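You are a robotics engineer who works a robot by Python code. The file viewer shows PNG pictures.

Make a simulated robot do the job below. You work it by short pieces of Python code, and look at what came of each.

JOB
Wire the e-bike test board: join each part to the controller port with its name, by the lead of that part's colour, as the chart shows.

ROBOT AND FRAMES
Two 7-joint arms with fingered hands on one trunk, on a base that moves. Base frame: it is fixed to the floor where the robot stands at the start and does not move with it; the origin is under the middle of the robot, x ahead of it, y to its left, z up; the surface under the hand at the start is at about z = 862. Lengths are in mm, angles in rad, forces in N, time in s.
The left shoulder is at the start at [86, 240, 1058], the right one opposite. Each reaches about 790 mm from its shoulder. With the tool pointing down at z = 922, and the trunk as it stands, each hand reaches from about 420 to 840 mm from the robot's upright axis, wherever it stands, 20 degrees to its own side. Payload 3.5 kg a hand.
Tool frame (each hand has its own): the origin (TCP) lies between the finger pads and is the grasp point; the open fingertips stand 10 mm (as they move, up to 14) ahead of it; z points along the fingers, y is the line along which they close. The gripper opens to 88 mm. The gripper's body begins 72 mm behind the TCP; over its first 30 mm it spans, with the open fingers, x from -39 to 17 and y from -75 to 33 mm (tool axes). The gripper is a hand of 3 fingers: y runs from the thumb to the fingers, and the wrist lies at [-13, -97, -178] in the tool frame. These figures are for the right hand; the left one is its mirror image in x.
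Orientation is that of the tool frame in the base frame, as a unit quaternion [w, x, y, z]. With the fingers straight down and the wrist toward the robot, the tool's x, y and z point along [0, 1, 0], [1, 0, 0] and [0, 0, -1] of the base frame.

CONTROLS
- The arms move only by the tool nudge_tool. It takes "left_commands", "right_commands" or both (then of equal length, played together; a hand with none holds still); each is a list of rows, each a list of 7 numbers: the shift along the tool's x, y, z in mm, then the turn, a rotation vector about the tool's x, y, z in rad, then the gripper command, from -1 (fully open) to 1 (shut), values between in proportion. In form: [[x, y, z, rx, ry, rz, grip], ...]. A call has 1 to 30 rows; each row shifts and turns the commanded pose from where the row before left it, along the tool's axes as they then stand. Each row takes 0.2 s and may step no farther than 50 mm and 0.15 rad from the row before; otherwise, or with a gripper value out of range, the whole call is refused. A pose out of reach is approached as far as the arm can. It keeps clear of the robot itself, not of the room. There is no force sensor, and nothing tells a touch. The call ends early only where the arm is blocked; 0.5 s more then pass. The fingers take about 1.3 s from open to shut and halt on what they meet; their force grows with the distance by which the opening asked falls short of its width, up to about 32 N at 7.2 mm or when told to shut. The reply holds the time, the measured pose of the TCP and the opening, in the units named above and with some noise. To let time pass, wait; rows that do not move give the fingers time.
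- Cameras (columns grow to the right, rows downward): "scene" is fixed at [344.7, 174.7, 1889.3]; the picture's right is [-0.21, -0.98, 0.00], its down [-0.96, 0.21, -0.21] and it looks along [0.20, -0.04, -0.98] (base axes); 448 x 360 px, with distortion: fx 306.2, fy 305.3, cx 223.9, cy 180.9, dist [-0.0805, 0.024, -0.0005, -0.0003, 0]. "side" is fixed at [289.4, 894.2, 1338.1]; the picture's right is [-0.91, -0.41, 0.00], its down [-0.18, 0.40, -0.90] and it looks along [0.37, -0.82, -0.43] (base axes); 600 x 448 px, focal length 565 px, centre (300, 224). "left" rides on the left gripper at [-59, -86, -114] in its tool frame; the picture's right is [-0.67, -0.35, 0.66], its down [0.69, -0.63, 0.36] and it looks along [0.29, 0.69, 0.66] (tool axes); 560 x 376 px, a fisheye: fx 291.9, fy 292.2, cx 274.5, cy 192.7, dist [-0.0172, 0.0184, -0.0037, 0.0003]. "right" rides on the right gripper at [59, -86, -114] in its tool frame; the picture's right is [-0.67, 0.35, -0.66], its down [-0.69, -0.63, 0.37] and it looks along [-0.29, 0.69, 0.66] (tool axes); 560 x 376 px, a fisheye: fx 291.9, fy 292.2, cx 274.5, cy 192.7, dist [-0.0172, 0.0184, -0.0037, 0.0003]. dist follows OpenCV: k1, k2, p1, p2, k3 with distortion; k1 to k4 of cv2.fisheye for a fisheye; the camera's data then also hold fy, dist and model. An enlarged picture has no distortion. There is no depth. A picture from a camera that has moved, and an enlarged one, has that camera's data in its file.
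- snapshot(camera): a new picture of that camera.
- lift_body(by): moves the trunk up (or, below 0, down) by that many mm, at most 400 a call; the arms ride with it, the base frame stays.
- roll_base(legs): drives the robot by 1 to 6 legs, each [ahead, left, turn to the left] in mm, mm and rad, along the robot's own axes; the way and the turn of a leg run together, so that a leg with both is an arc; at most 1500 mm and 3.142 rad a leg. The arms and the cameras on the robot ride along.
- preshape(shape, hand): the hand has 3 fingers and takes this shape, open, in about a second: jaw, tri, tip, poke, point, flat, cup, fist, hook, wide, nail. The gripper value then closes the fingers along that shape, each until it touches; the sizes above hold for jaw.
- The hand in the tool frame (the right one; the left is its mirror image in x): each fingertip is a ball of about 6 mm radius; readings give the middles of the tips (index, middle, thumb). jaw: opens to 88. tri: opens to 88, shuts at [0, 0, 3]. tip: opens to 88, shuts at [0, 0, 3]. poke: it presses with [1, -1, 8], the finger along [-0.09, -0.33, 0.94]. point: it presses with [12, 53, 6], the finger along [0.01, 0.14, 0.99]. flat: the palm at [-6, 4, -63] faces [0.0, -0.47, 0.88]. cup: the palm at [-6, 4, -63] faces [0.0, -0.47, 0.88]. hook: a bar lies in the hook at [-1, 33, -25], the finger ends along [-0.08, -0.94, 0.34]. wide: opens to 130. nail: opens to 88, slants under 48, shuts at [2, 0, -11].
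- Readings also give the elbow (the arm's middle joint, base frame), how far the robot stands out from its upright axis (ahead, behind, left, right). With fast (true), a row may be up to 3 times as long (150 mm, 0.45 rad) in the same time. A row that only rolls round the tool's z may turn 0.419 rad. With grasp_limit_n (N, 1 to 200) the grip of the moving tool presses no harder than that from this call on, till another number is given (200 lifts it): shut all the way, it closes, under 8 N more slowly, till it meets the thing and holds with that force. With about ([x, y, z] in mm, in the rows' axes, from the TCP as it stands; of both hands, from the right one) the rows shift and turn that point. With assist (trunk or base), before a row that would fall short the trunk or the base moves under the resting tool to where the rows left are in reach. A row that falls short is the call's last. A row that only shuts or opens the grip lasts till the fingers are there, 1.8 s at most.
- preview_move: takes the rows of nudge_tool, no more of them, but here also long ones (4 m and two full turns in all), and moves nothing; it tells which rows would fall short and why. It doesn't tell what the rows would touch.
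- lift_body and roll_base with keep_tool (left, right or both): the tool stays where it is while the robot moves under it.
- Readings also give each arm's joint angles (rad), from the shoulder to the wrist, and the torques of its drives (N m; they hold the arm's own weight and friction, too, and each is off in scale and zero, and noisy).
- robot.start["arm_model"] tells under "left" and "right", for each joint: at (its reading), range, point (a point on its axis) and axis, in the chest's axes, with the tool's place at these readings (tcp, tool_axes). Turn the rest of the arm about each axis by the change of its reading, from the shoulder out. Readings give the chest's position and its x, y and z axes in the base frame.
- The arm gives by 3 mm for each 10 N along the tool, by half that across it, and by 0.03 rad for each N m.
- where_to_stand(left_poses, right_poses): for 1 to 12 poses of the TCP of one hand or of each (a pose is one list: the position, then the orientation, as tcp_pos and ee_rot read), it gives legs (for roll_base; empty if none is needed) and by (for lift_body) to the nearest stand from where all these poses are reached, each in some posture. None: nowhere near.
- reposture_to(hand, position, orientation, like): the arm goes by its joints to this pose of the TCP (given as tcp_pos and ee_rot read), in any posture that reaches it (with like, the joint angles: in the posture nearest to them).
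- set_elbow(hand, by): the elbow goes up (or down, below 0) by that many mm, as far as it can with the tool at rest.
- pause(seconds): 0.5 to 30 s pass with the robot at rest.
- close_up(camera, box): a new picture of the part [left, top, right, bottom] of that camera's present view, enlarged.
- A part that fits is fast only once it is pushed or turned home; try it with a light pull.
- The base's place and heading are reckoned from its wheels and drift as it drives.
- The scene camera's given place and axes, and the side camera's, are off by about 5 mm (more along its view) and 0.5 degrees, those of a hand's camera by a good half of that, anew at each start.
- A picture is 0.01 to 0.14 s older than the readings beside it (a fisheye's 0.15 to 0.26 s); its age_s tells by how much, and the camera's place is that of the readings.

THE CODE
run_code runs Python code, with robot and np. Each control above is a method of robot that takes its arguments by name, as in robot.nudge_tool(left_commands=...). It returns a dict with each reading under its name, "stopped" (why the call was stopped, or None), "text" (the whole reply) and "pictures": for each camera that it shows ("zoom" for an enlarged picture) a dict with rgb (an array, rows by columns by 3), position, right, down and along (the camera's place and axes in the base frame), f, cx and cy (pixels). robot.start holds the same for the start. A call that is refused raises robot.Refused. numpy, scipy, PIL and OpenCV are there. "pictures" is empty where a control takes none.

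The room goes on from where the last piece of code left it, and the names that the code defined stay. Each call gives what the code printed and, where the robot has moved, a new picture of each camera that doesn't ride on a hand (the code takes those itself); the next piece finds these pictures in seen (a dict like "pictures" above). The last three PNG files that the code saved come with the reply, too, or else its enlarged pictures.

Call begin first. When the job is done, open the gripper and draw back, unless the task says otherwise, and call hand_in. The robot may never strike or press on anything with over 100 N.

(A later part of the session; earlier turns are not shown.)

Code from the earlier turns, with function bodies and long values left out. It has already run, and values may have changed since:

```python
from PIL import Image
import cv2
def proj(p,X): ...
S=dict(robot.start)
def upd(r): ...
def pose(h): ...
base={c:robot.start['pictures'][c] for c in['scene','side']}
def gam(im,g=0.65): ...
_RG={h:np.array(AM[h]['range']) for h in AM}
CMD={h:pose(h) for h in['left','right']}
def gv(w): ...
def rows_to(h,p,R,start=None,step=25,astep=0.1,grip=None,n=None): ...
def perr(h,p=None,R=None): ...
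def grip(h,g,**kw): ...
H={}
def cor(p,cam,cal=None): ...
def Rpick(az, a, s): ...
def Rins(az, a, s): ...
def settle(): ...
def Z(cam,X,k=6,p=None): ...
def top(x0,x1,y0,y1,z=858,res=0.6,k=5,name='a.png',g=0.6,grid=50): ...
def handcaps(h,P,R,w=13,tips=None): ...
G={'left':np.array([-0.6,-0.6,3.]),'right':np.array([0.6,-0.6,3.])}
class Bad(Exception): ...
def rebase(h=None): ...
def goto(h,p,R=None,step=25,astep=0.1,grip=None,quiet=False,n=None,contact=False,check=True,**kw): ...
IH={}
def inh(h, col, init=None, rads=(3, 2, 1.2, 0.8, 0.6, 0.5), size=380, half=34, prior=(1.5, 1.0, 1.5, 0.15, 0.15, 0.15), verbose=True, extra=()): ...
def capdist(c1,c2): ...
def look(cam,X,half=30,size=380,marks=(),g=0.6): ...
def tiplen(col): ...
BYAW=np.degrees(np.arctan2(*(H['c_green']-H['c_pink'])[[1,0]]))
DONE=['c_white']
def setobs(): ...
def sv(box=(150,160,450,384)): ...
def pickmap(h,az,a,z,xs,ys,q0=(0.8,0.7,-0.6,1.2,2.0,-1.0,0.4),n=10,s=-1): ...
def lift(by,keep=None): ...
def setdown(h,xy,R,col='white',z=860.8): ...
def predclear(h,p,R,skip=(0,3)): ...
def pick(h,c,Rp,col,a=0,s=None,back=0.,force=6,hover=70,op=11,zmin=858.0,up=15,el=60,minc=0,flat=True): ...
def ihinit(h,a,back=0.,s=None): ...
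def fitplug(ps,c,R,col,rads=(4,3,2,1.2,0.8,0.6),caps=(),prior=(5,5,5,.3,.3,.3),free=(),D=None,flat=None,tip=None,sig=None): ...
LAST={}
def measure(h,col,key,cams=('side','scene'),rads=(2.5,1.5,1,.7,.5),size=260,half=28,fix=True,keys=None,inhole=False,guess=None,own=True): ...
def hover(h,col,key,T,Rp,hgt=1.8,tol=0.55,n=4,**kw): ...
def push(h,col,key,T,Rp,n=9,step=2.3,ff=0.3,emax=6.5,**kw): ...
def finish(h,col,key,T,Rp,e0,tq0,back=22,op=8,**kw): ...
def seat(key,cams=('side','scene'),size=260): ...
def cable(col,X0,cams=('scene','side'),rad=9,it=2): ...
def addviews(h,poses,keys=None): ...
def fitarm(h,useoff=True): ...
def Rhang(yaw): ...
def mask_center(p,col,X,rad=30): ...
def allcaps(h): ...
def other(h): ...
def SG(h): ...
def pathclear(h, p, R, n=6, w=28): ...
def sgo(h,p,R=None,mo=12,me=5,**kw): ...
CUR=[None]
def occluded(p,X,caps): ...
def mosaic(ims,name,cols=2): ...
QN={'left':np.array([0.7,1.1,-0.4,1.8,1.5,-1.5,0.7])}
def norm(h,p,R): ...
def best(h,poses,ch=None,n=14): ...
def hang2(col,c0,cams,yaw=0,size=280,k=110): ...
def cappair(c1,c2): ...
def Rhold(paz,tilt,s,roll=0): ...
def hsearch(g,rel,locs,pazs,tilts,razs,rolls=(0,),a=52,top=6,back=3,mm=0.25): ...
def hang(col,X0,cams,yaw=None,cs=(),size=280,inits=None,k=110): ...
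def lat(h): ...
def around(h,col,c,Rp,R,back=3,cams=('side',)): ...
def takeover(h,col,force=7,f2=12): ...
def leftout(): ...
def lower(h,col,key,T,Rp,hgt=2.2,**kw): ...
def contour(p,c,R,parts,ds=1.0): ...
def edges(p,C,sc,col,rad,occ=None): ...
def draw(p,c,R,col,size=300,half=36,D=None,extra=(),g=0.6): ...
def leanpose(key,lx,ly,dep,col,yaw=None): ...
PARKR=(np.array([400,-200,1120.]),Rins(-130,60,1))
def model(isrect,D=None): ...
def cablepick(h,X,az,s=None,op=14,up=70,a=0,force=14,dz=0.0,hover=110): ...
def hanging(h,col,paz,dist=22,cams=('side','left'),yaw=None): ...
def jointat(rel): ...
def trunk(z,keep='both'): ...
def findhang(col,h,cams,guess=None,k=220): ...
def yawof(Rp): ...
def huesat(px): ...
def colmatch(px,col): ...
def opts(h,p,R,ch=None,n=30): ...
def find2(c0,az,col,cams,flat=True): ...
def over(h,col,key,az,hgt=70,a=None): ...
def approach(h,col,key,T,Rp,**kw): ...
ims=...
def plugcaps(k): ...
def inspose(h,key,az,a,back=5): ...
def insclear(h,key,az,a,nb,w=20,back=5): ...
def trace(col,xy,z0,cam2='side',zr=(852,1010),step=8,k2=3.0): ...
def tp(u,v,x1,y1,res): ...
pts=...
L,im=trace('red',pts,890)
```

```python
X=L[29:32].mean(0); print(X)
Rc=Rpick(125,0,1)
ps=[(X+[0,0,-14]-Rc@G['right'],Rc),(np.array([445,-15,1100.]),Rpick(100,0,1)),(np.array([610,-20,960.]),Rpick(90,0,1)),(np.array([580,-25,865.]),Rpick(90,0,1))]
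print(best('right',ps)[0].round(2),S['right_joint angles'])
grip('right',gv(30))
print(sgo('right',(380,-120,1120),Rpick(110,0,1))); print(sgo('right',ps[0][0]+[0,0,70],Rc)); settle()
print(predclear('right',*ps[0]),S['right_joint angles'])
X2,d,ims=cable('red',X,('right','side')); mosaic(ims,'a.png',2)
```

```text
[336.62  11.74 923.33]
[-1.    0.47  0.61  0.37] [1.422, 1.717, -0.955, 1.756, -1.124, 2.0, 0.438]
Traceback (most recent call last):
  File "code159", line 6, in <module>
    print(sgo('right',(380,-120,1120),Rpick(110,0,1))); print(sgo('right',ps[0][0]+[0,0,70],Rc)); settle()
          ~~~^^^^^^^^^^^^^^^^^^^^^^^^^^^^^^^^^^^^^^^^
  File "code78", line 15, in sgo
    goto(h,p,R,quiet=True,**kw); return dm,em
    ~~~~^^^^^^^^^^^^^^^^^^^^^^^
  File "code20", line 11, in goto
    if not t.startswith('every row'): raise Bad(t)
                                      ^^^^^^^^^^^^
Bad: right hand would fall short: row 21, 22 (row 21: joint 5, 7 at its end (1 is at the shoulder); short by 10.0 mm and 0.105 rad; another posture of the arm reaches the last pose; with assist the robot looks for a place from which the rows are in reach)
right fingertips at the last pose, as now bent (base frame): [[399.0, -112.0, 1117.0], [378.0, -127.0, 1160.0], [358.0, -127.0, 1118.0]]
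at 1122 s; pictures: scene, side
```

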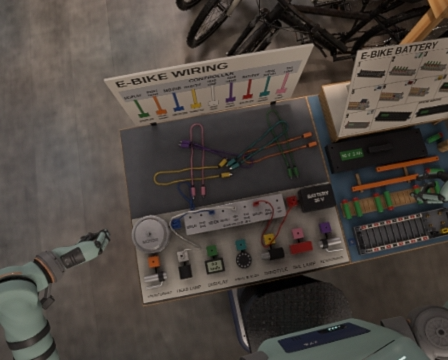

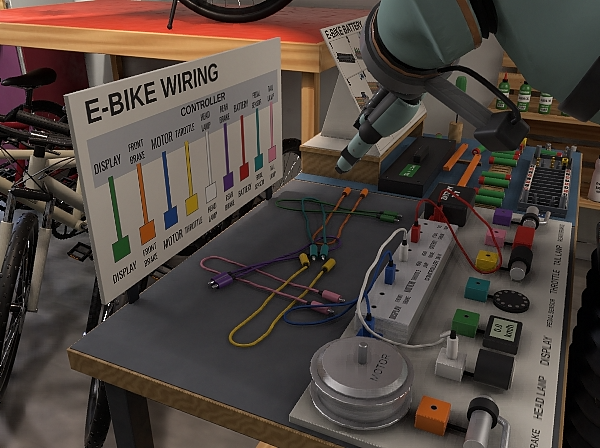

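```python
way=[X+[0,0,-14],np.array([445,-15,1100.]),np.array([600,-20,960.]),np.array([575,-25,865.])]
azs=list(range(-180,180,30))
for h in('right','left'):
  for a_ in(0,-25,25):
    m=best(h,[(w,Rpick(az,a_,1)) for az in azs for w in way],n=8)[0].reshape(len(azs),4)
    print(h,a_,' '.join('%d:%s'%(az,np.round(v,1)) for az,v in zip(azs,m) if v[0]>0.1))
```

```text
right 0 -180:[0.4 0.7 0.7 0.8] -150:[ 0.6  1.  -1.  -1. ] -120:[ 0.8  0.9 -1.  -1. ] -90:[ 0.8  0.5 -1.  -1. ] -60:[ 0.7  0.3 -1.  -1. ] -30:[ 0.6  0.4 -1.  -1. ] 0:[ 0.6  0.6 -1.  -1. ] 30:[0.6 0.7 0.5 0.5] 60:[0.5 0.6 0.5 0.5] 90:[0.2 0.5 0.5 0.4] 150:[0.2 0.  0.5 0.5]
right -25 -150:[0.3 0.7 0.9 0.9] -120:[ 0.6  1.  -1.  -1. ] -90:[ 0.8  0.9 -1.  -1. ] -60:[ 0.8  0.4 -1.  -1. ] -30:[ 0.7  0.1 -1.  -1. ] 0:[ 0.5  0.3 -1.  -1. ] 30:[ 0.5  0.5 -1.  -1. ] 60:[0.5 0.7 0.3 0.3] 90:[0.5 0.6 0.6 0.5] 120:[0.3 0.5 0.4 0.2]
right 25 -180:[ 0.2  0.9 -1.  -1. ] -150:[ 0.9  0.8 -1.  -1. ] -120:[ 0.7  0.2 -1.  -1. ] -90:[ 0.5 -1.  -1.  -1. ] -60:[ 0.5  0.3 -1.  -1. ] -30:[ 0.4  0.5 -1.  -1. ] 0:[0.5 0.7 0.5 0.5] 30:[0.5 0.5 0.6 0.3] 60:[0.2 0.3 0.4 0.1] 150:[0.2 0.3 0.6 0.6]
left 0 -180:[ 0.4 -1.  -1.  -1. ] -150:[ 0.2 -1.  -1.  -1. ] -120:[ 0.1 -1.  -1.  -1. ] -90:[ 0.3 -1.  -1.  -1. ] -60:[ 0.5 -1.  -1.  -1. ] -30:[ 0.6  0.4 -1.  -1. ] 0:[0.4 0.7 0.6 0.6] 30:[0.3 0.6 0.8 0.8] 60:[0.2 0.5 0.9 0.8] 90:[0.2 0.6 0.7 0.7] 120:[0.3 0.2 0.6 0.6] 150:[0.5 0.1 0.3 0.2]
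left -25 -60:[ 0.2 -1.  -1.  -1. ] -30:[ 0.4 -1.  -1.  -1. ] 0:[ 0.7  0.4 -1.  -1. ] 30:[0.5 0.8 0.4 0.4] 60:[0.2 0.6 0.9 0.9] 90:[0.1 0.4 0.9 0.8] 120:[ 0.2 -1.   0.7  0.6] 150:[ 0.4  0.   0.1 -1. ]
left 25 -120:[ 0.1 -1.  -1.  -1. ] -60:[ 0.5  0.3 -1.  -1. ] -30:[0.3 0.7 0.7 0.8] 0:[0.2 0.5 0.9 0.9] 30:[0.1 0.5 0.9 0.9] 60:[0.3 0.6 0.8 0.7] 90:[0.2 0.7 0.5 0.4] 120:[ 0.2  0.3 -1.  -1. ]
at 1122 s; pictures: none, as the robot has not moved
```

```python
grip('left',gv(30)); Rc=Rpick(122,0,1); tg=X+[0,0,-14]-Rc@G['left']
print(sgo('left',(450,200,1120),Rpick(60,10,1))); print(sgo('left',(400,80,1060),Rpick(105,0,1))); print(sgo('left',tg+[0,0,60],Rc)); settle()
print(predclear('left',tg,Rc),S['left_joint angles'])
X2,d,ims=cable('red',X,('left','side')); mosaic(ims,'a.png',2)
```

```text
(366.5, 188.3)
Traceback (most recent call last):
  File "code161", line 2, in <module>
    print(sgo('left',(450,200,1120),Rpick(60,10,1))); print(sgo('left',(400,80,1060),Rpick(105,0,1))); print(sgo('left',tg+[0,0,60],Rc)); settle()
                                                            ~~~^^^^^^^^^^^^^^^^^^^^^^^^^^^^^^^^^^^^^
  File "code78", line 15, in sgo
    goto(h,p,R,quiet=True,**kw); return dm,em
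    ~~~~^^^^^^^^^^^^^^^^^^^^^^^
  File "code20", line 11, in goto
    if not t.startswith('every row'): raise Bad(t)
                                      ^^^^^^^^^^^^
Bad: left hand would fall short: row 6, 7, 8, 9 (row 6: joint 1, 2 at its end (1 is at the shoulder); short by 15.0 mm and 0.087 rad; another posture of the arm reaches the last pose; with assist the robot looks for a place from which the rows are in reach)
left fingertips at the last pose, as now bent (base frame): [[421.0, 88.0, 1058.0], [396.0, 88.0, 1101.0], [380.0, 77.0, 1059.0]]
at 1126 s; pictures: scene, side
```

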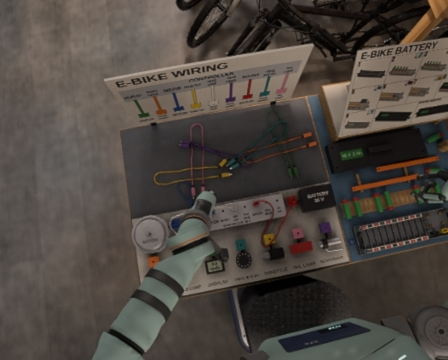

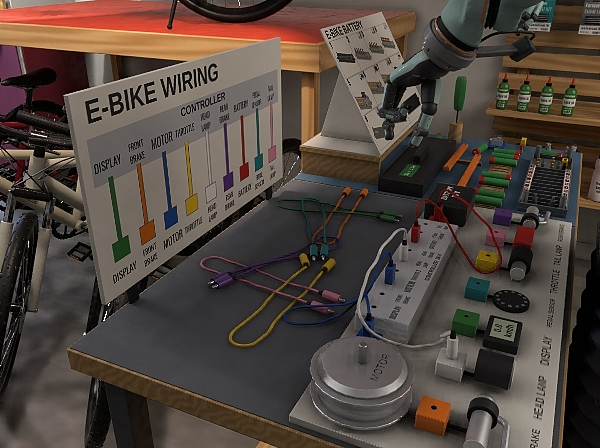

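```python
Rc=Rpick(-35,10,1); tg=X+[0,0,-14]-Rc@G['left']
print(sgo('left',(450,150,1090),Rpick(10,15,1))); print(sgo('left',tg+[0,0,60],Rc)); settle()
print(predclear('left',tg,Rc),S['left_joint angles'])
X2,d,ims=cable('red',X,('left','side')); mosaic(ims,'a.png',2)
```

```text
(364.8, 158.2)
Traceback (most recent call last):
  File "code162", line 2, in <module>
    print(sgo('left',(450,150,1090),Rpick(10,15,1))); print(sgo('left',tg+[0,0,60],Rc)); settle()
                                                            ~~~^^^^^^^^^^^^^^^^^^^^^^^
  File "code78", line 15, in sgo
    goto(h,p,R,quiet=True,**kw); return dm,em
    ~~~~^^^^^^^^^^^^^^^^^^^^^^^
  File "code20", line 11, in goto
    if not t.startswith('every row'): raise Bad(t)
                                      ^^^^^^^^^^^^
Bad: left hand would fall short: row 4, 5, 6, 7, 8, 9 (row 4: joint 1, 2 at its end (1 is at the shoulder); short by 6.0 mm and 0.017 rad; another posture of the arm reaches the last pose; with assist the robot looks for a place from which the rows are in reach)
left fingertips at the last pose, as now bent (base frame): [[325.0, -4.0, 970.0], [338.0, 16.0, 1014.0], [349.0, 31.0, 971.0]]
at 1128 s; pictures: scene, side
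```

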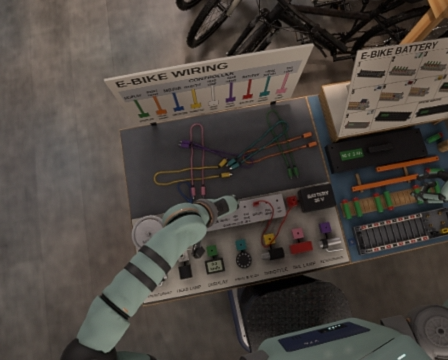

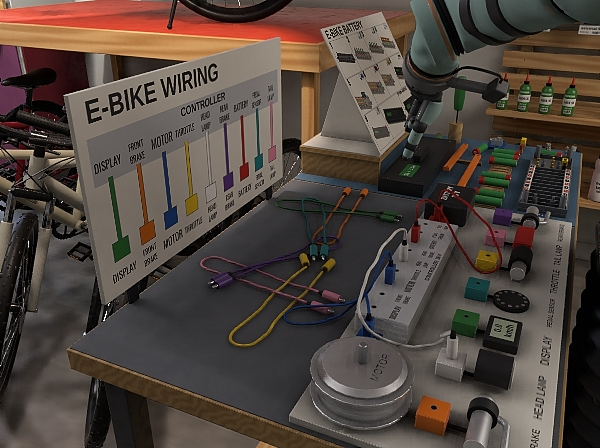

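```python
print(S['left_joint angles'],S['left_elbow']); print(_RG['left'].round(2).T); print(QN['left'])
print(best('left',[pose('left'),(tg,Rc)]))
upd(robot.set_elbow(hand='left',by=-120)); print(S['left_joint angles'],S['left_elbow'])
print(robot.preview_move(left_commands=rows_to('left',tg+[0,0,60],Rc))['text'])
```

```text
[-0.96, 2.44, 1.168, 1.936, 2.435, -0.705, -0.579] [198.1, 437.1, 1340.9]
[[-1.15 -0.4  -2.57  0.03 -2.86 -2.86 -3.  ]
 [ 2.97  2.57  2.57  2.51  2.86  2.86  3.  ]]
[ 0.7  1.1 -0.4  1.8  1.5 -1.5  0.7]
(array([0.46, 0.49]), array([[ 0.91,  0.78, -0.19,  2.05,  2.07, -2.05,  0.26],
       [ 0.93,  0.67, -0.92,  2.02,  1.92, -1.49, -0.5 ]]))
[-1.07, 2.421, 1.304, 1.934, 2.358, -0.764, -0.501] [200.9, 445.3, 1324.1]
left hand would fall short: row 4, 5, 6, 7, 8, 9 (row 4: joint 1, 2 at its end (1 is at the shoulder); short by 6.0 mm and 0.017 rad; another posture of the arm reaches the last pose; with assist the robot looks for a place from which the rows are in reach)
left fingertips at the last pose, as now bent (base frame): [[325.0, -4.0, 970.0], [338.0, 16.0, 1014.0], [349.0, 31.0, 971.0]]
at 1129 s; pictures: scene, side
```

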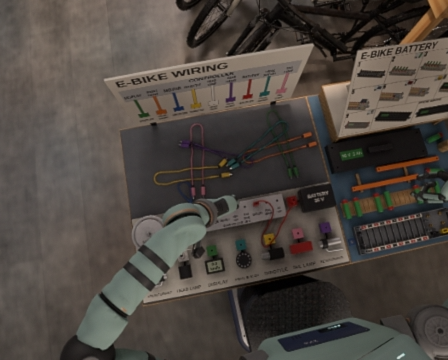

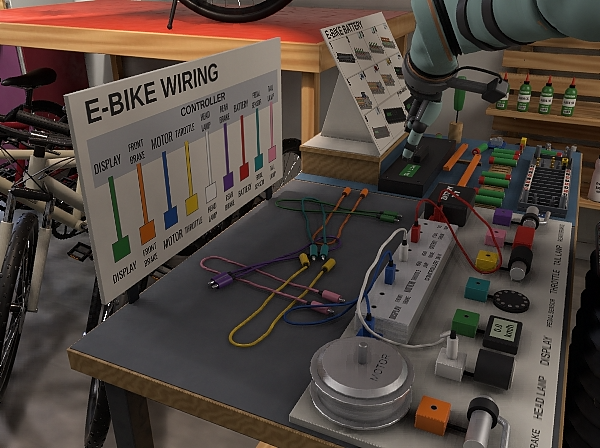

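```python
print(sgo('left',(490,220,1150),Rpick(10,15,1)))
norm('left',(490,220,1150),Rpick(10,15,1)); print(S['left_joint angles'],S['left_elbow'])
print(sgo('left',tg+[0,0,60],Rc)); settle()
print(predclear('left',tg,Rc),S['left_joint angles'])
X2,d,ims=cable('red',X,('left','side')); mosaic(ims,'a.png',2)
```

```text
(364.2, 170.0)
[ 1.12  1.19 -0.44  1.8   2.28 -1.71 -0.11] 0.58 0.0
left repost [ 489.9  220.3 1150.6] [1.136, 1.199, -0.44, 1.813, 2.292, -1.707, -0.103] [250.8, 471.8, 1181.5]
[1.136, 1.199, -0.44, 1.813, 2.292, -1.707, -0.103] [250.8, 471.8, 1181.5]
(299.5, 72.0)
([(32.2, 'm', 'parts'), (32.7, 'm', 'parts'), (35.4, 'm', 'parts')], 0.5, 0.0) [1.0, 0.667, -0.81, 2.091, 2.051, -1.635, -0.319]
no cable in side
no cable in side
cable [335.2  11.  923.8] [0.26 0.06 0.97] cond [1.]
at 1137 s; pictures: scene, side, a.png
```

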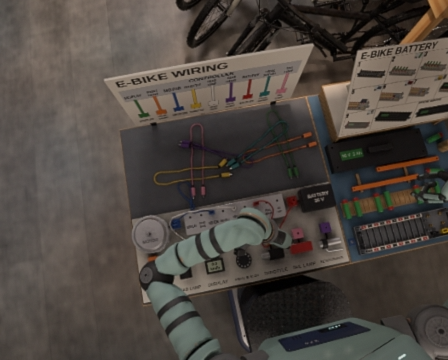

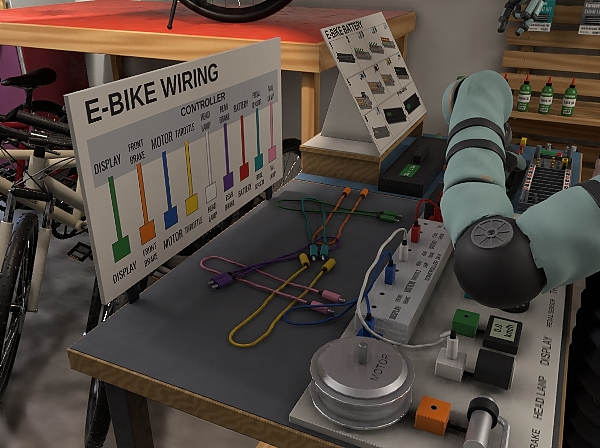

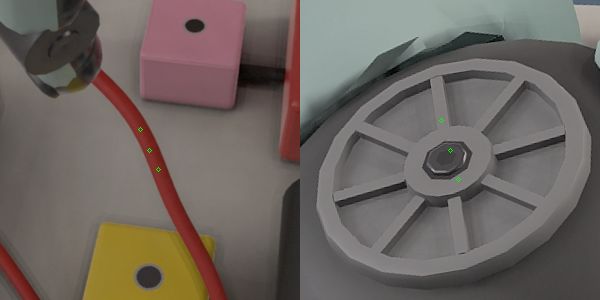

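```python
goto('left',tg,Rc,step=8); grip('left',1,grasp_limit_n=6); upd(robot.pause(seconds=1.0)); print(S['left_grip_width'])
i1=look('left',X,45,330)
print(sgo('left',(350,5,970),Rc,step=10)); print(sgo('left',(420,-15,1060),Rpick(-40,15,1),step=10)); settle()
P=pose('left')[0]; mosaic([i1,look('left',P,45,330),look('side',P-[0,0,60],130,330)],'a.png',3)
```

```text
left at [337.4  10.4 910.4] err [ 1.1 -0.8 -2. ] [ 0.1 -0.2  0.1] w 30.2
0.0
(295.7, 40.2)
(249.8, 76.2)
at 1148 s; pictures: scene, side, a.png
```

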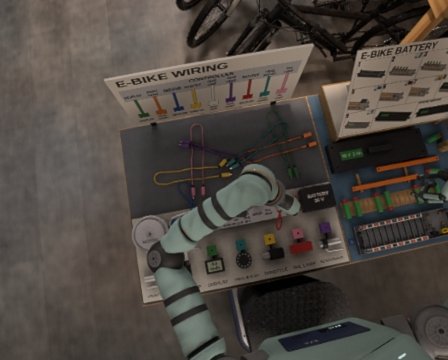

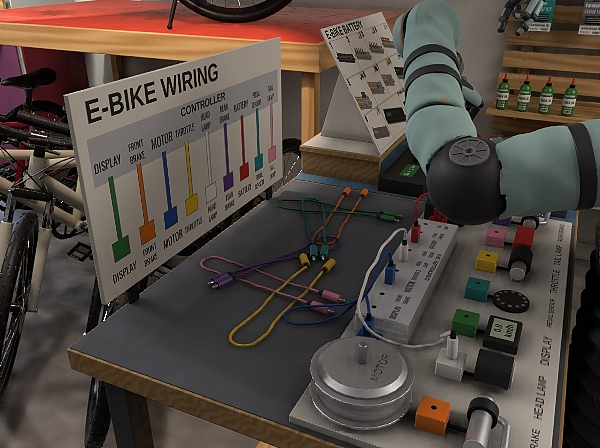

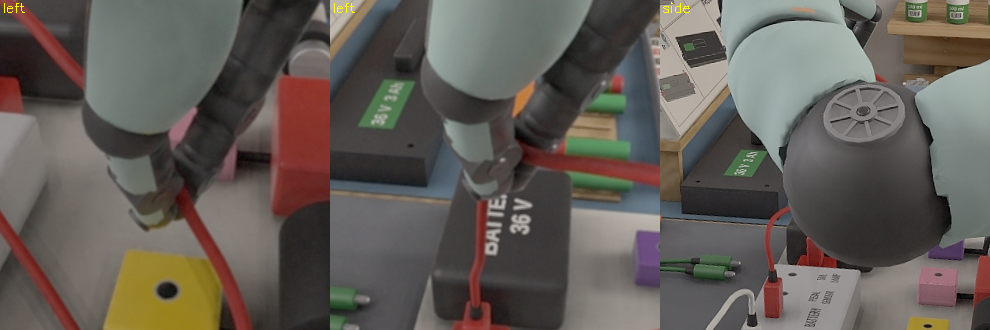

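```python
way=[((445,-15,1105),(-50,20)),((520,-20,1070),(-60,35)),((590,-30,980),(-55,40)),((600,-30,900),(-50,40))]
print(best('left',[(np.array(p,float),Rpick(*r,1)) for p,r in way])[0].round(2))
for p,r in way[:3]:
    try: print(sgo('left',p,Rpick(*r,1),step=10))
    except Bad as e: print(str(e)[:300]); break
settle(); top(300,680,-180,180,z=920,res=0.8); Image.fromarray(sv((300,130,540,310))).save('b.png')
```

```text
[0.41 0.52 0.66 0.54]
(248.9, 129.1)
(258.8, 121.0)
(301.3, 105.4)
at 1155 s; pictures: scene, side, a.png, b.png
```

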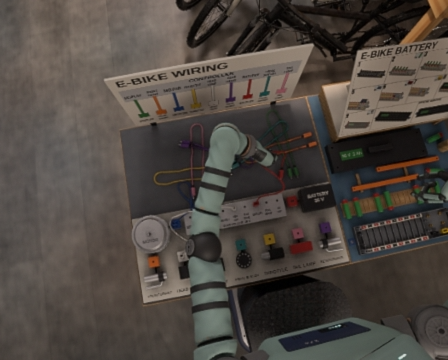

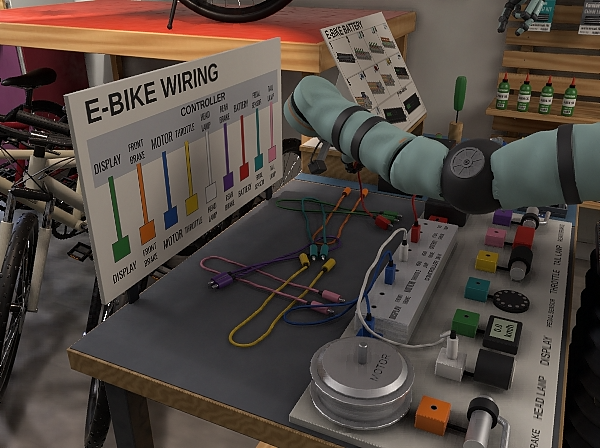

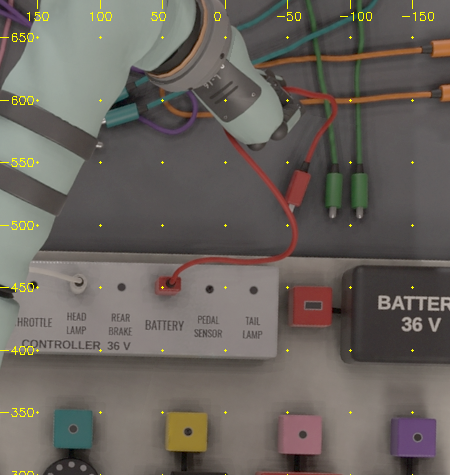

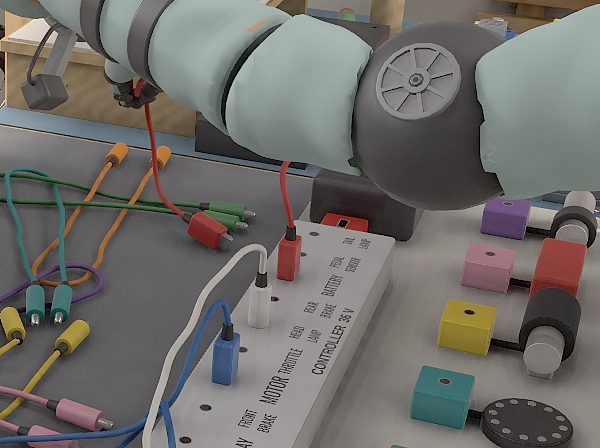

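```python
DONE.remove('p_red'); setobs()
print(sgo('left',(560,-30,1060),Rpick(-55,45,1),step=8)); settle()
print(sgo('left',(510,0,1140),Rpick(-55,55,1),step=8)); upd(robot.pause(seconds=4))
Image.fromarray(sv((300,60,540,240))).save('b.png'); print(pose('left')[0])
mosaic([look('left',pose('left')[0]-[0,0,90],130,400),look('scene',pose('left')[0]-[0,0,90],130,400),look('scene',H['p_red'],30,400)],'a.png',3)
```

```text
(307.2, 101.6)
(294.3, 83.9)
[ 510.    -0.1 1139.9]
at 1167 s; pictures: scene, side, b.png, a.png
```

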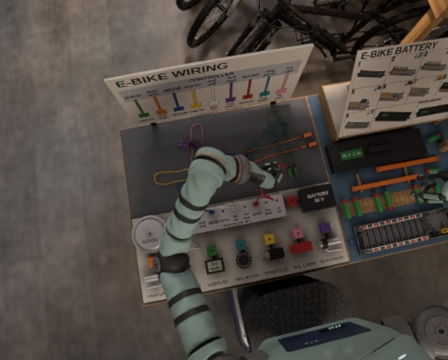

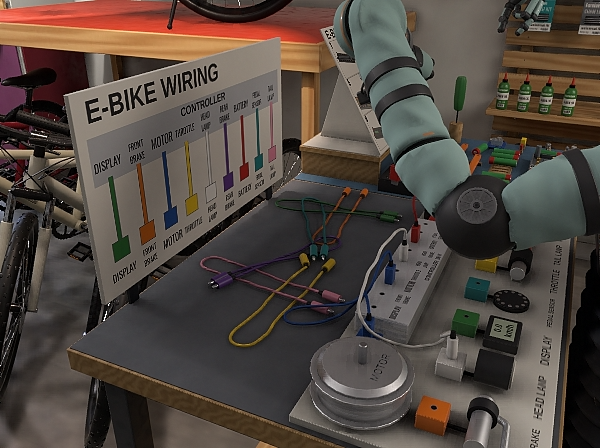

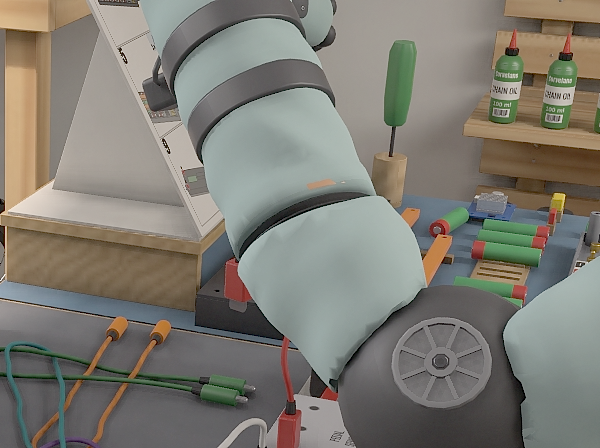

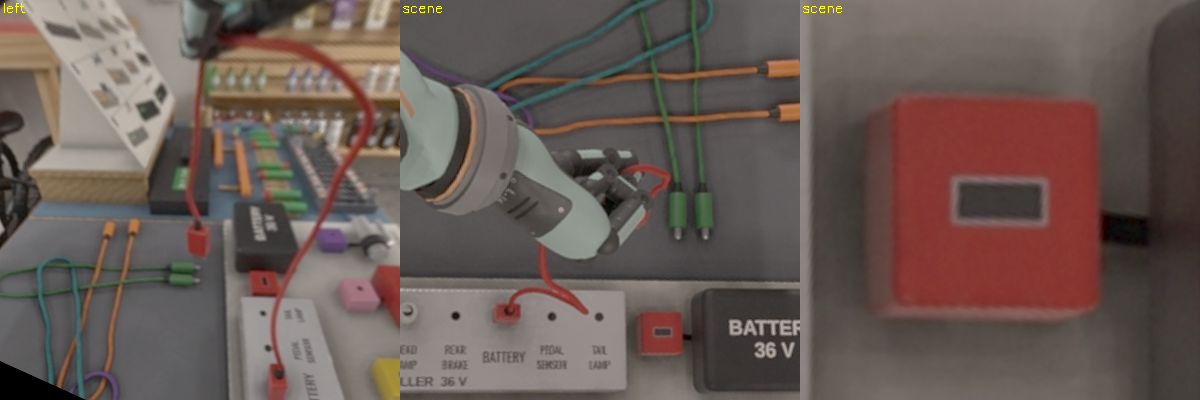

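```python
upd(robot.set_elbow(hand='left',by=130)); print(S['left_elbow'],S['left_joint angles']); upd(robot.pause(seconds=2))
c,Rp,ims=findhang('red','left',('left','side'),guess=(512,-15,990)); mosaic(ims,'a.png',2)
```

```text
[323.2, 386.3, 1207.1] [1.475, 0.923, -1.051, 1.583, 2.712, -1.122, -1.813]
rough [513.3 -34.4 981.8] [0.4 0.4]
hang [514.7 -39.  980.2] lean [-0.9  1.1] yaw 160.0 ['122/199', '113/164'] [array([ 1.6, -0.3,  0.4])]
at 1172 s; pictures: scene, side, a.png
```

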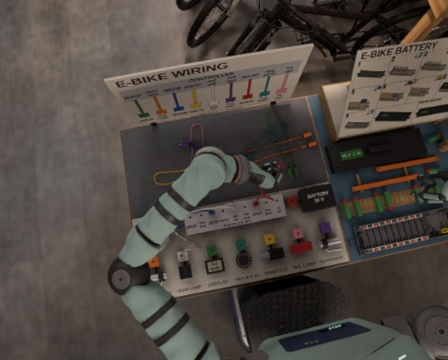

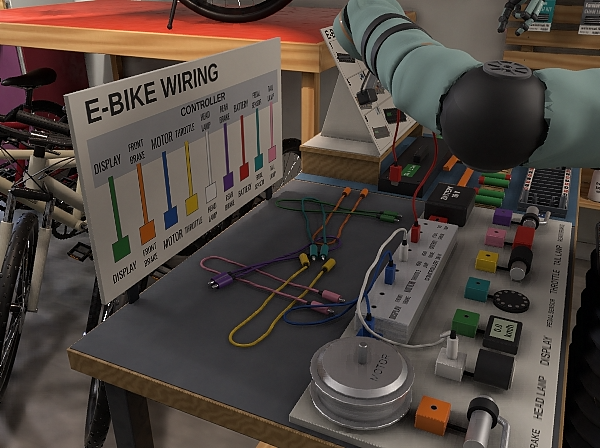

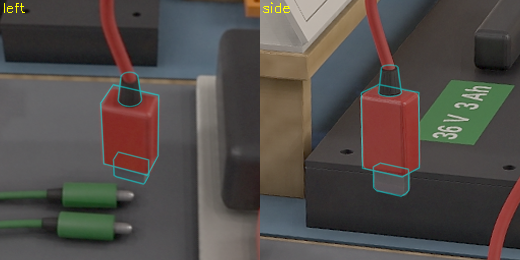

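```python
cands=[((x,y,1150),az,a_) for x,y in((490,20),(470,30)) for az in(-90,-105,-120) for a_ in(40,55,70)]
m=best('left',[(np.array(p,float),Rpick(az,a_,1)) for p,az,a_ in cands])[0]; print([(k,round(v,2)) for k,v in zip(cands,m)])
try: print(sgo('left',(490,20,1150),Rpick(-90,60,1),step=5,astep=0.04))
except Bad as e: print(str(e)[:300])
upd(robot.pause(seconds=4)); print(S['left_joint angles'],S['left_elbow'])
c,Rp,ims=findhang('red','left',('left','side'),guess=(480,-20,990)); mosaic(ims,'a.png',2)
```

```text
[(((490, 20, 1150), -90, 40), np.float64(-1.0)), (((490, 20, 1150), -90, 55), np.float64(-1.0)), (((490, 20, 1150), -90, 70), np.float64(-1.0)), (((490, 20, 1150), -105, 40), np.float64(-1.0)), (((490, 20, 1150), -105, 55), np.float64(-1.0)), (((490, 20, 1150), -105, 70), np.float64(-1.0)), (((490, 20, 1150), -120, 40), np.float64(-1.0)), (((490, 20, 1150), -120, 55), np.float64(-1.0)), (((490, 20, 1150), -120, 70), np.float64(-1.0)), (((470, 30, 1150), -90, 40), np.float64(-1.0)), (((470, 30, 1150), -90, 55), np.float64(-1.0)), (((470, 30, 1150), -90, 70), np.float64(-1.0)), (((470, 30, 1150), -105, 40), np.float64(-1.0)), (((470, 30, 1150), -105, 55), np.float64(-1.0)), (((470, 30, 1150), -105, 70), np.float64(-1.0)), (((470, 30, 1150), -120, 40), np.float64(-1.0)), (((470, 30, 1150), -120, 55), np.float64(-1.0)), (((470, 30, 1150), -120, 70), np.float64(-1.0))]
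big error [ 8.7 -2.5 -5.9] [1.23 0.3  7.98]
[1.236, 0.377, -0.208, 1.201, 2.861, -2.421, -1.311] [348.9, 274.6, 1098.1]
hang [481.5 -13.7 988.3] lean [-0.7  0.3] yaw 178.7 ['114/206', '35/163'] [array([-2. ,  1.9, -1.1])]
at 1180 s; pictures: scene, side, a.png
```

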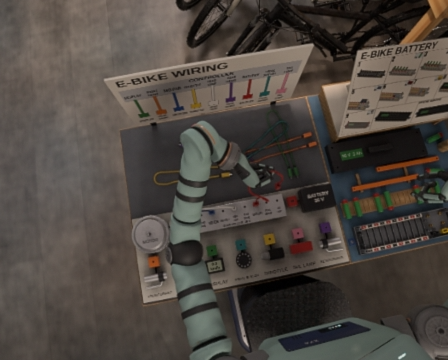

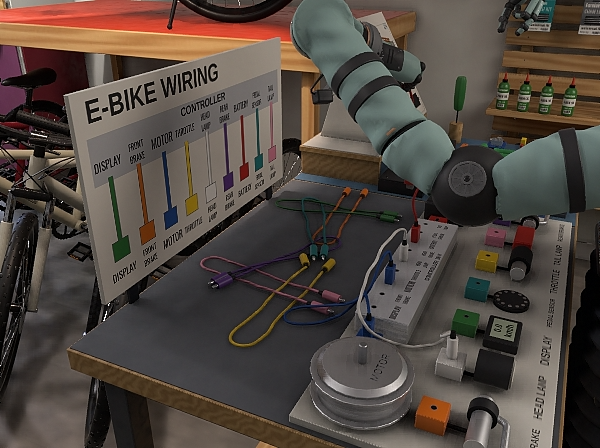

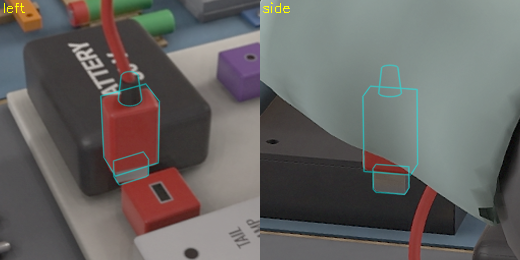

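```python
rebase('left')
print(sgo('left',(510,0,1140),Rpick(-55,55,1),step=5,astep=0.04)); print(sgo('left',(550,-60,1125),Rpick(-45,55,1),step=5,astep=0.04))
upd(robot.set_elbow(hand='left',by=100)); print(S['left_joint angles'],S['left_elbow']); upd(robot.pause(seconds=4))
c,Rp,ims=findhang('red','left',('left','side'),guess=(562,-95,965)); mosaic(ims+[look('left',pose('left')[0]-[30,0,110],140,260)],'a.png',3)
azs=list(range(-210,-59,15)); print(list(zip(azs,best('right',[(c+[0,0,5]-Rins(az,55,1)@G['right'],Rins(az,55,1)) for az in azs])[0].round(2))))
```

```text
(294.3, 66.3)
(259.0, 69.8)
[1.398, 0.66, -0.873, 1.47, 2.25, -1.072, -1.513] [348.3, 326.1, 1160.2]
rough [559.1 -95.3 965. ] [1.4 1.4]
hang [ 561.8 -100.1  963.3] lean [-0.3  0.9] yaw 169.6 ['145/199', '139/162'] [array([ 3.1, -0.1,  0.8])]
[(-210, np.float64(0.13)), (-195, np.float64(0.28)), (-180, np.float64(0.74)), (-165, np.float64(0.87)), (-150, np.float64(1.05)), (-135, np.float64(1.23)), (-120, np.float64(0.98)), (-105, np.float64(0.64)), (-90, np.float64(-1.0)), (-75, np.float64(-1.0)), (-60, np.float64(-1.0))]
at 1192 s; pictures: scene, side, a.png
```

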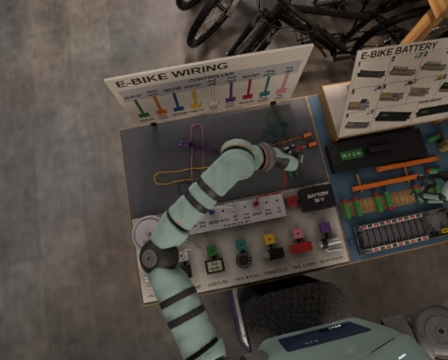

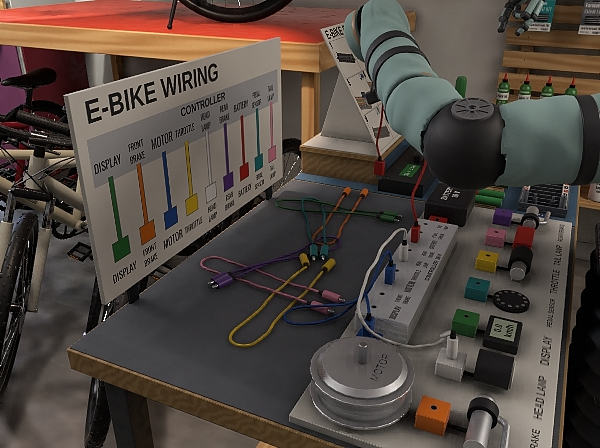

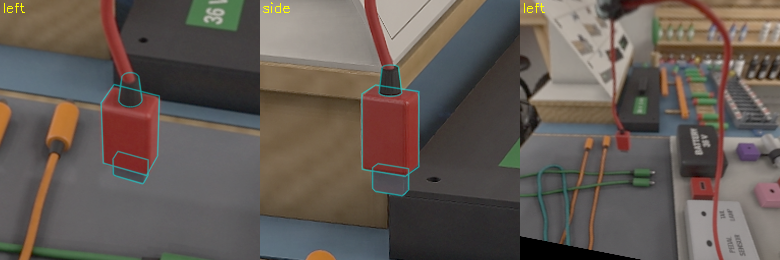

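```python
R=Rins(178,57,1); grip('right',gv(24))
print(sgo('right',(430,-200,1080),Rins(-150,57,1))); print(sgo('right',c+[-65,-15,15],R,step=15)); print(S['right_joint angles'],S['right_elbow']); settle()
c,Rp,i0=hang('red',c,('right','left','side'),yaw=170)
c,Rp,i1=around('right','red',c,Rp,R,back=5,cams=('side','left'))
i2=[look('right',c,35,280),look('side',c,35,280),look('left',c,35,280)]
mosaic(i1+i2,'a.png',3); print(IH['right'][0].round(1), np.round(lat('right'),1))
```

```text
(143.4, 143.6)
(81.6, 92.5)
[1.285, 1.176, -1.286, 2.072, -2.215, 0.707, 2.616] [266.1, -456.1, 1186.4]
hang [ 562.5 -101.6  962.6] lean [-0.6  1.1] yaw 169.6 ['13/165', '142/200', '134/162'] [array([ 2.9, -2.5,  3.4]), array([ 3.5, -0.5,  1.3])]
(69.4, 90.5)
hang [562.  -99.6 963.3] lean [-0.3  0.4] yaw 171.5 ['50/161', '112/162', '115/201'] [array([ 0.1, -1.4, -1.8]), array([ 1.8, -0.9,  1.3])]
clear (56.1, 97.5)
fine [2.1, 2.7, 1.7] [-0.86  1.45  0.58] cmd off [ 0.94  0.6  -0.48]
[ 3.  -1.5  8. ] [ 0.7  5.5 -0.9]
at 1208 s; pictures: scene, side, a.png
```

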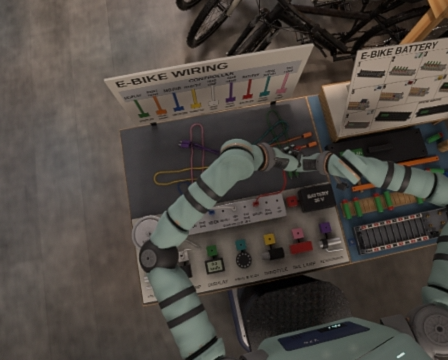

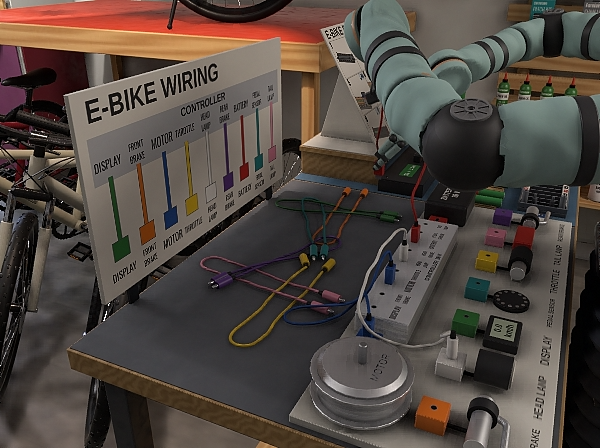

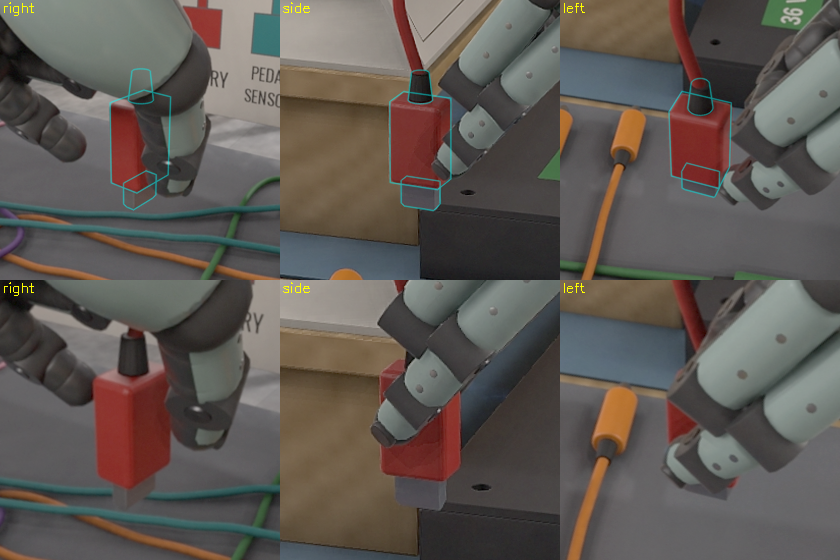

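```python
grip('right',1,grasp_limit_n=7); upd(robot.pause(seconds=1)); grip('right',1,grasp_limit_n=16); upd(robot.pause(seconds=1))
i1=inh('right','red',size=300,prior=(1.5,.4,1.5,.1,.05,.1)); print(np.round(lat('right'),1))
assert S['right_grip_width']>5
print(sgo('left',(590,-30,1050),Rpick(-40,45,1),step=8)); print(sgo('left',(610,-10,980),Rpick(-35,35,1),step=8))
print(sgo('right',(555,-100,935),Rins(-150,57,1),step=8))
print(sgo('left',(600,-5,900),Rpick(-35,30,1),step=8)); settle()
mosaic([i1,look('right',pose('right')[0],90,300)],'c.png',2); top(400,720,-200,160,z=880,res=0.8); Image.fromarray(sv((280,150,500,315))).save('b.png')
```

```text
in tool [ 5.5 -0.5  7.5] a=56.1 side=3.4 tip [18.   0.8 26. ] ['81/156'] w 8.3 | world dir [-0.01  0.06 -1.  ]
[-1.6  6.5  0.1]
(23.7, 146.6)
(25.4, 121.1)
(43.0, 29.8)
(52.0, 69.3)
at 1223 s; pictures: scene, side, c.png, a.png, b.png
```

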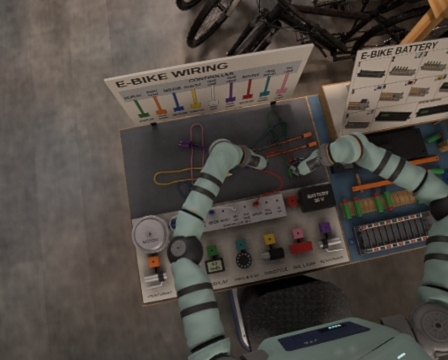

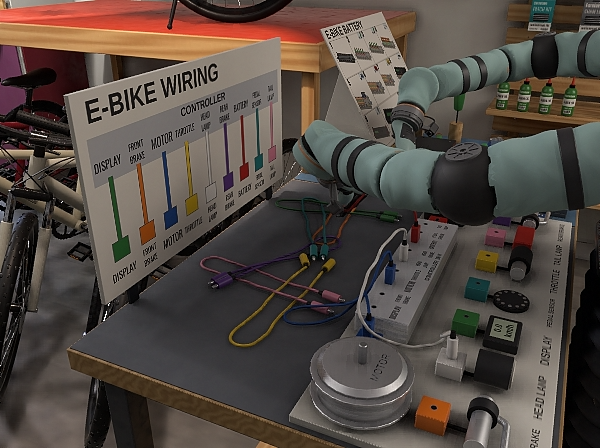

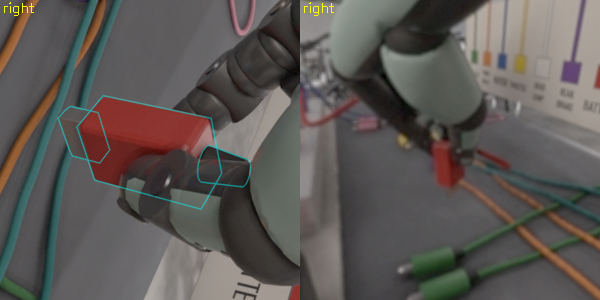

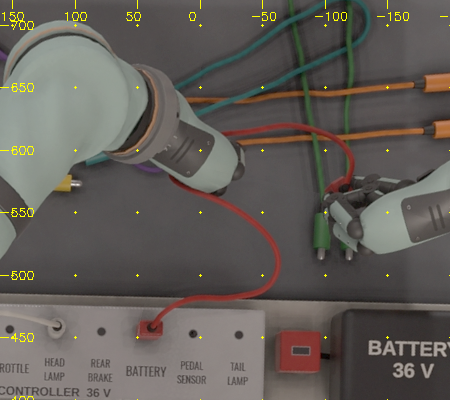

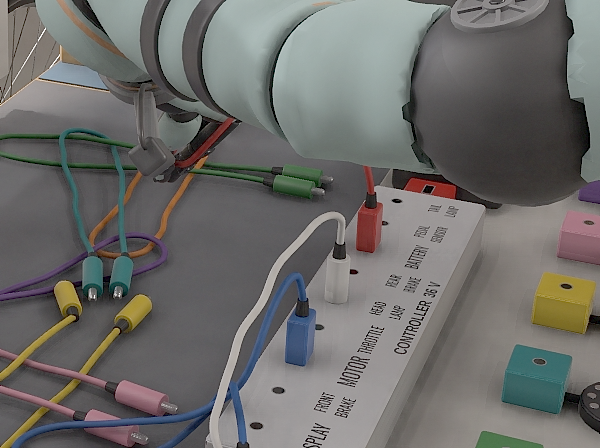

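```python
print(sgo('left',(590,0,878),Rpick(-35,25,1),step=6)); grip('left',gv(34)); settle()
goto('left',CMD['left'][0]-45*pose('left')[1][:,2],step=10,quiet=True); print(sgo('left',(560,90,1030),Rpick(-10,25,1))); print(sgo('left',(540,380,1130),Rpick(20,20,1)))
print(sgo('right',(520,-90,960),Rins(-120,57,1),step=8,astep=0.06))
over('right','red','p_red',BYAW-180,45)
T,Rp,ims=measure('right','red','p_red'); mosaic(ims,'b.png',3); top(330,680,-200,160,z=900,res=0.8)
```

```text
(55.6, 47.6)
(67.0, 73.4)
(193.2, 148.3)
(361.9, 18.6)
(361.5, 26.8) [1.405, 0.841, -1.358, 1.449, -1.307, 1.751, 0.037]
at depth ([(26.7, 'm', 'batt'), (27.4, 'm', 'batt'), (27.7, 'm', 'batt')], 1.15, 0.0)
tip [-0.3  3.5 48.2] lean [5.6 1.1] 74/159 106/156 14/116 a=57 ct [2.5 1.2 7.9] sh [ 1.7  0.8 -0. ][3] w 8.3 err [-2.7 -0.7  0.4] tq 11.9 yaw -0.7
at 1238 s; pictures: scene, side, b.png, a.png
```

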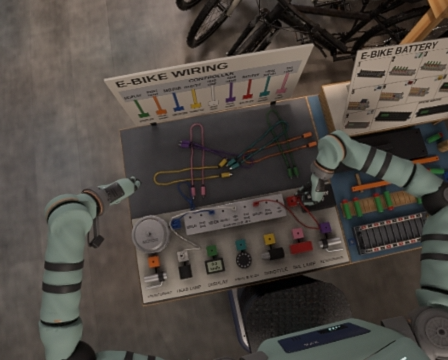

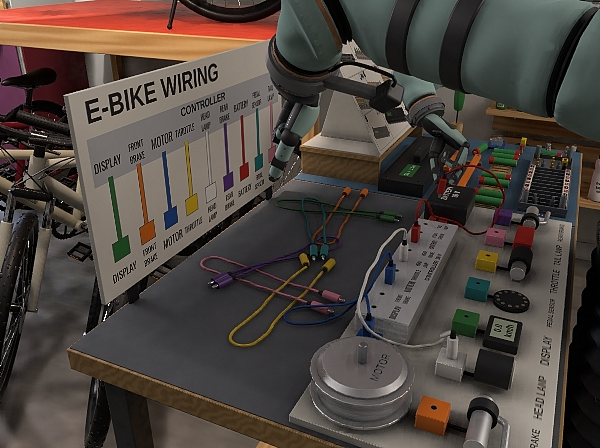

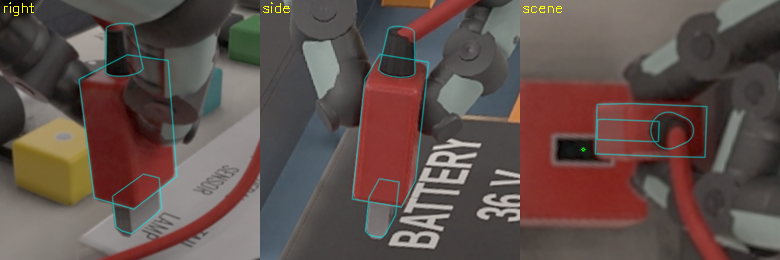

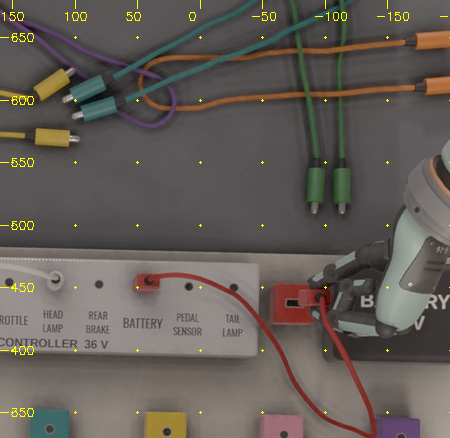

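```python
T,Rp,ims=approach('right','red','p_red',T,Rp); mosaic(ims,'a.png',3)
```

```text
tip [-0.2 -0.4 21.5] lean [ 0.2 -0.5] 70/159 103/154 20/113 a=57 ct [2.8 2.4 6.8] sh [ 1.4  0.4 -0.4][3] w 8.3 err [-0.6  0.4  0.3] tq 12.4 yaw -0.5
tip [-0.6 -0.2  6.5] lean [ 0.  -0.1] 68/159 92/153 24/113 a=57 ct [3.3 1.7 7. ] sh [ 0.9  0.6 -0. ][2] w 8.3 err [-0.8  0.4  1. ] tq 12.3 yaw -0.6
tip [-0.5  0.7  2.5] lean [-0.3  0.5] 67/159 84/153 23/112 a=58 ct [3.  2.1 8.3] sh [0.7 0.9 1.2][2] w 8.3 err [-0.3 -0.4  0.9] tq 12.5 yaw -0.3
tip [-0.6  0.7  2.5] lean [-0.3  0.6] 65/159 85/153 22/112 a=58 ct [3.  2.2 8.3] sh [0.7 0.9 1.2][2] w 8.3 err [-0.3 -0.4  0.9] tq 12.5 yaw -0.2
at 1248 s; pictures: scene, side, a.png
```

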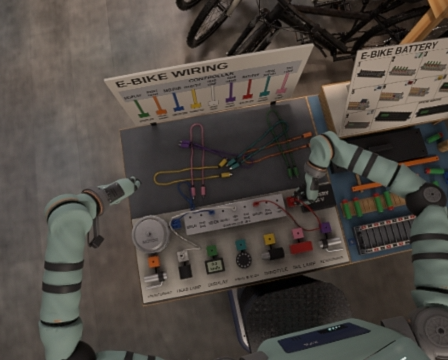

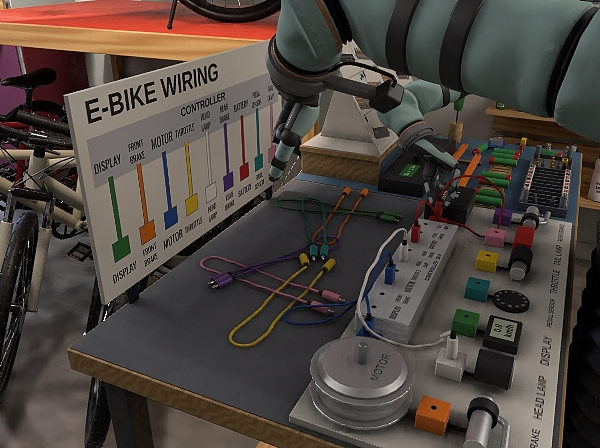

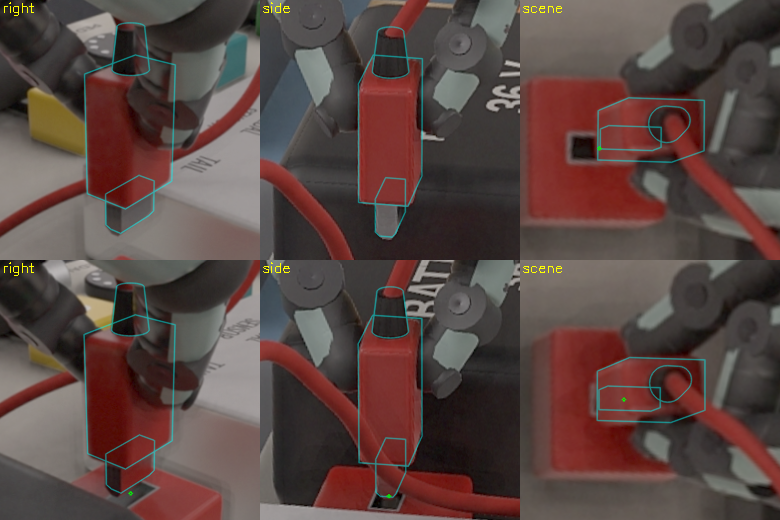

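```python
def insert(h,col,key,T,Rp,force=18,op=9,n=11,**kw):
    grip(h,1,grasp_limit_n=force); e0=perr(h)[0][2]
    T,Rp,al=push(h,col,key,T,Rp,n=n,emax=8,**kw); dep=H[key][2]-T[2]; full=tiplen(col)-13.85; ims=al[-1]; ok=False
    LAST['e0']=e0
    if dep>full-0.9:
        ok,i2=finish(h,col,key,T,Rp,e0,0,op=op,**kw); ims=ims+i2
    print('ok',ok,DONE); return ok,T,Rp,ims
ok,T,Rp,ims=insert('right','red','p_red',T,Rp,op=10)
if ok:
    print(sgo('right',*PARKR)); ims+=seat('p_red')+seat('c_red'); CUR[0]=None
mosaic(ims,'b.png',5); top(240,600,-220,160,z=890,res=0.7)
```

```text
tip [-0.2  1.3 -0.7] lean [0.4 2.3] 50/159 77/154 25/115 a=60 ct [1.6 1.  8.9] sh [0.4 0.4 1.4][2] w 7.6 err [-1.5 -0.9  0.8] tq 11.8 yaw -0.8
tip [-0.3  1.2 -1.3] lean [0.4 3.9] 48/159 91/153 25/116 a=61 ct [-0.1  1.6  8.5] sh [ 1.2  0.  -0.5][] w 7.6 err [-2.3 -1.5  1.9] tq 11.6 yaw -0.1
tip [ 0.   0.1 -1.8] lean [0.6 0.6] 45/159 79/153 25/112 a=58 ct [2.  0.9 7.9] sh [ 0.5 -0.1  0.4][] w 7.6 err [-1.9 -0.2  2. ] tq 11.5 yaw -0.6
tip [ 0.1  0.1 -2.3] lean [ 0.7 -0.6] 38/161 73/153 24/112 a=57 ct [1.3 1.9 6.1] sh [0.5 0.2 0.9][] w 7.6 err [-1.1 -0.5  1.3] tq 10.6 yaw -0.7
tip [ 0.1  0.  -2.4] lean [ 0.9 -1.2] 40/161 74/152 22/115 a=56 ct [-0.8  1.4  6.1] sh [ 0.  -0.8 -0.4][] w 7.6 err [-1.4 -1.5  3.7] tq 9.0 yaw -1.0
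tip [ 0.1  0.  -2.5] lean [ 0.9 -1.8] 34/161 72/152 26/115 a=55 ct [0.2 2.  5.8] sh [ 0.6 -0.1  0.2][] w 7.6 err [-1.4 -1.4  5.5] tq 8.2 yaw -1.5
tip [ 0.1 -0.3 -4.4] lean [ 1.2 -5.5] 39/163 59/150 23/111 a=51 ct [1.1 3.2 6.5] sh [1.6 0.6 0. ][] w 7.5 err [-1.4 -0.8  7. ] tq 8.2 yaw -2.4
tip [-0.1 -0.3 -5. ] lean [ 0.3 -3.6] 37/162 57/151 25/114 a=53 ct [-0.4  2.6  4.7] sh [ 0.9 -0.2 -0.3][] w 7.6 err [-1.6  0.1  5.2] tq 7.7 yaw -2.1
tip [-0.1 -0.1 -7.2] lean [ 0.1 -1.2] 31/161 54/151 30/117 a=56 ct [-0.1  2.7  6. ] sh [0.6 0.  0.4][] w 7.3 err [-1.1 -0.4  4.2] tq 8.9 yaw -2.6
tip [-0.1  0.1 -8.9] lean [0.5 0.9] 33/161 54/152 28/112 a=58 ct [-0.4  1.6  5.7] sh [ 0.8 -0.2 -0.2][] w 7.3 err [-2.6 -0.7  5.1] tq 8.2 yaw -1.8
depth 8.9 of 9.0
pull test: tip [-0.3  0.2 -9. ] lean [-1.2  1.2] 35/160 47/152 29/114 a=58 ct [1.5 3.1 7.5] sh [ 0.8 -0.3 -0.4][] w 7.2 err [-0.6  0.9 -0.2] tq 13.1 yaw -2.3
ok True ['c_white', 'c_blue', 'p_blue', 'p_white', 'c_red', 'p_red']
(361.3, 34.1)
p_red shoulder-hole [-0.    0.01 -0.05] lean [-0.3  1. ] ['76/152', '25/112']
c_red shoulder-hole [-0.07 -0.01  0.15] lean [-0.6  2. ] ['95/151', '38/110']
at 1273 s; pictures: scene, side, b.png, a.png
```

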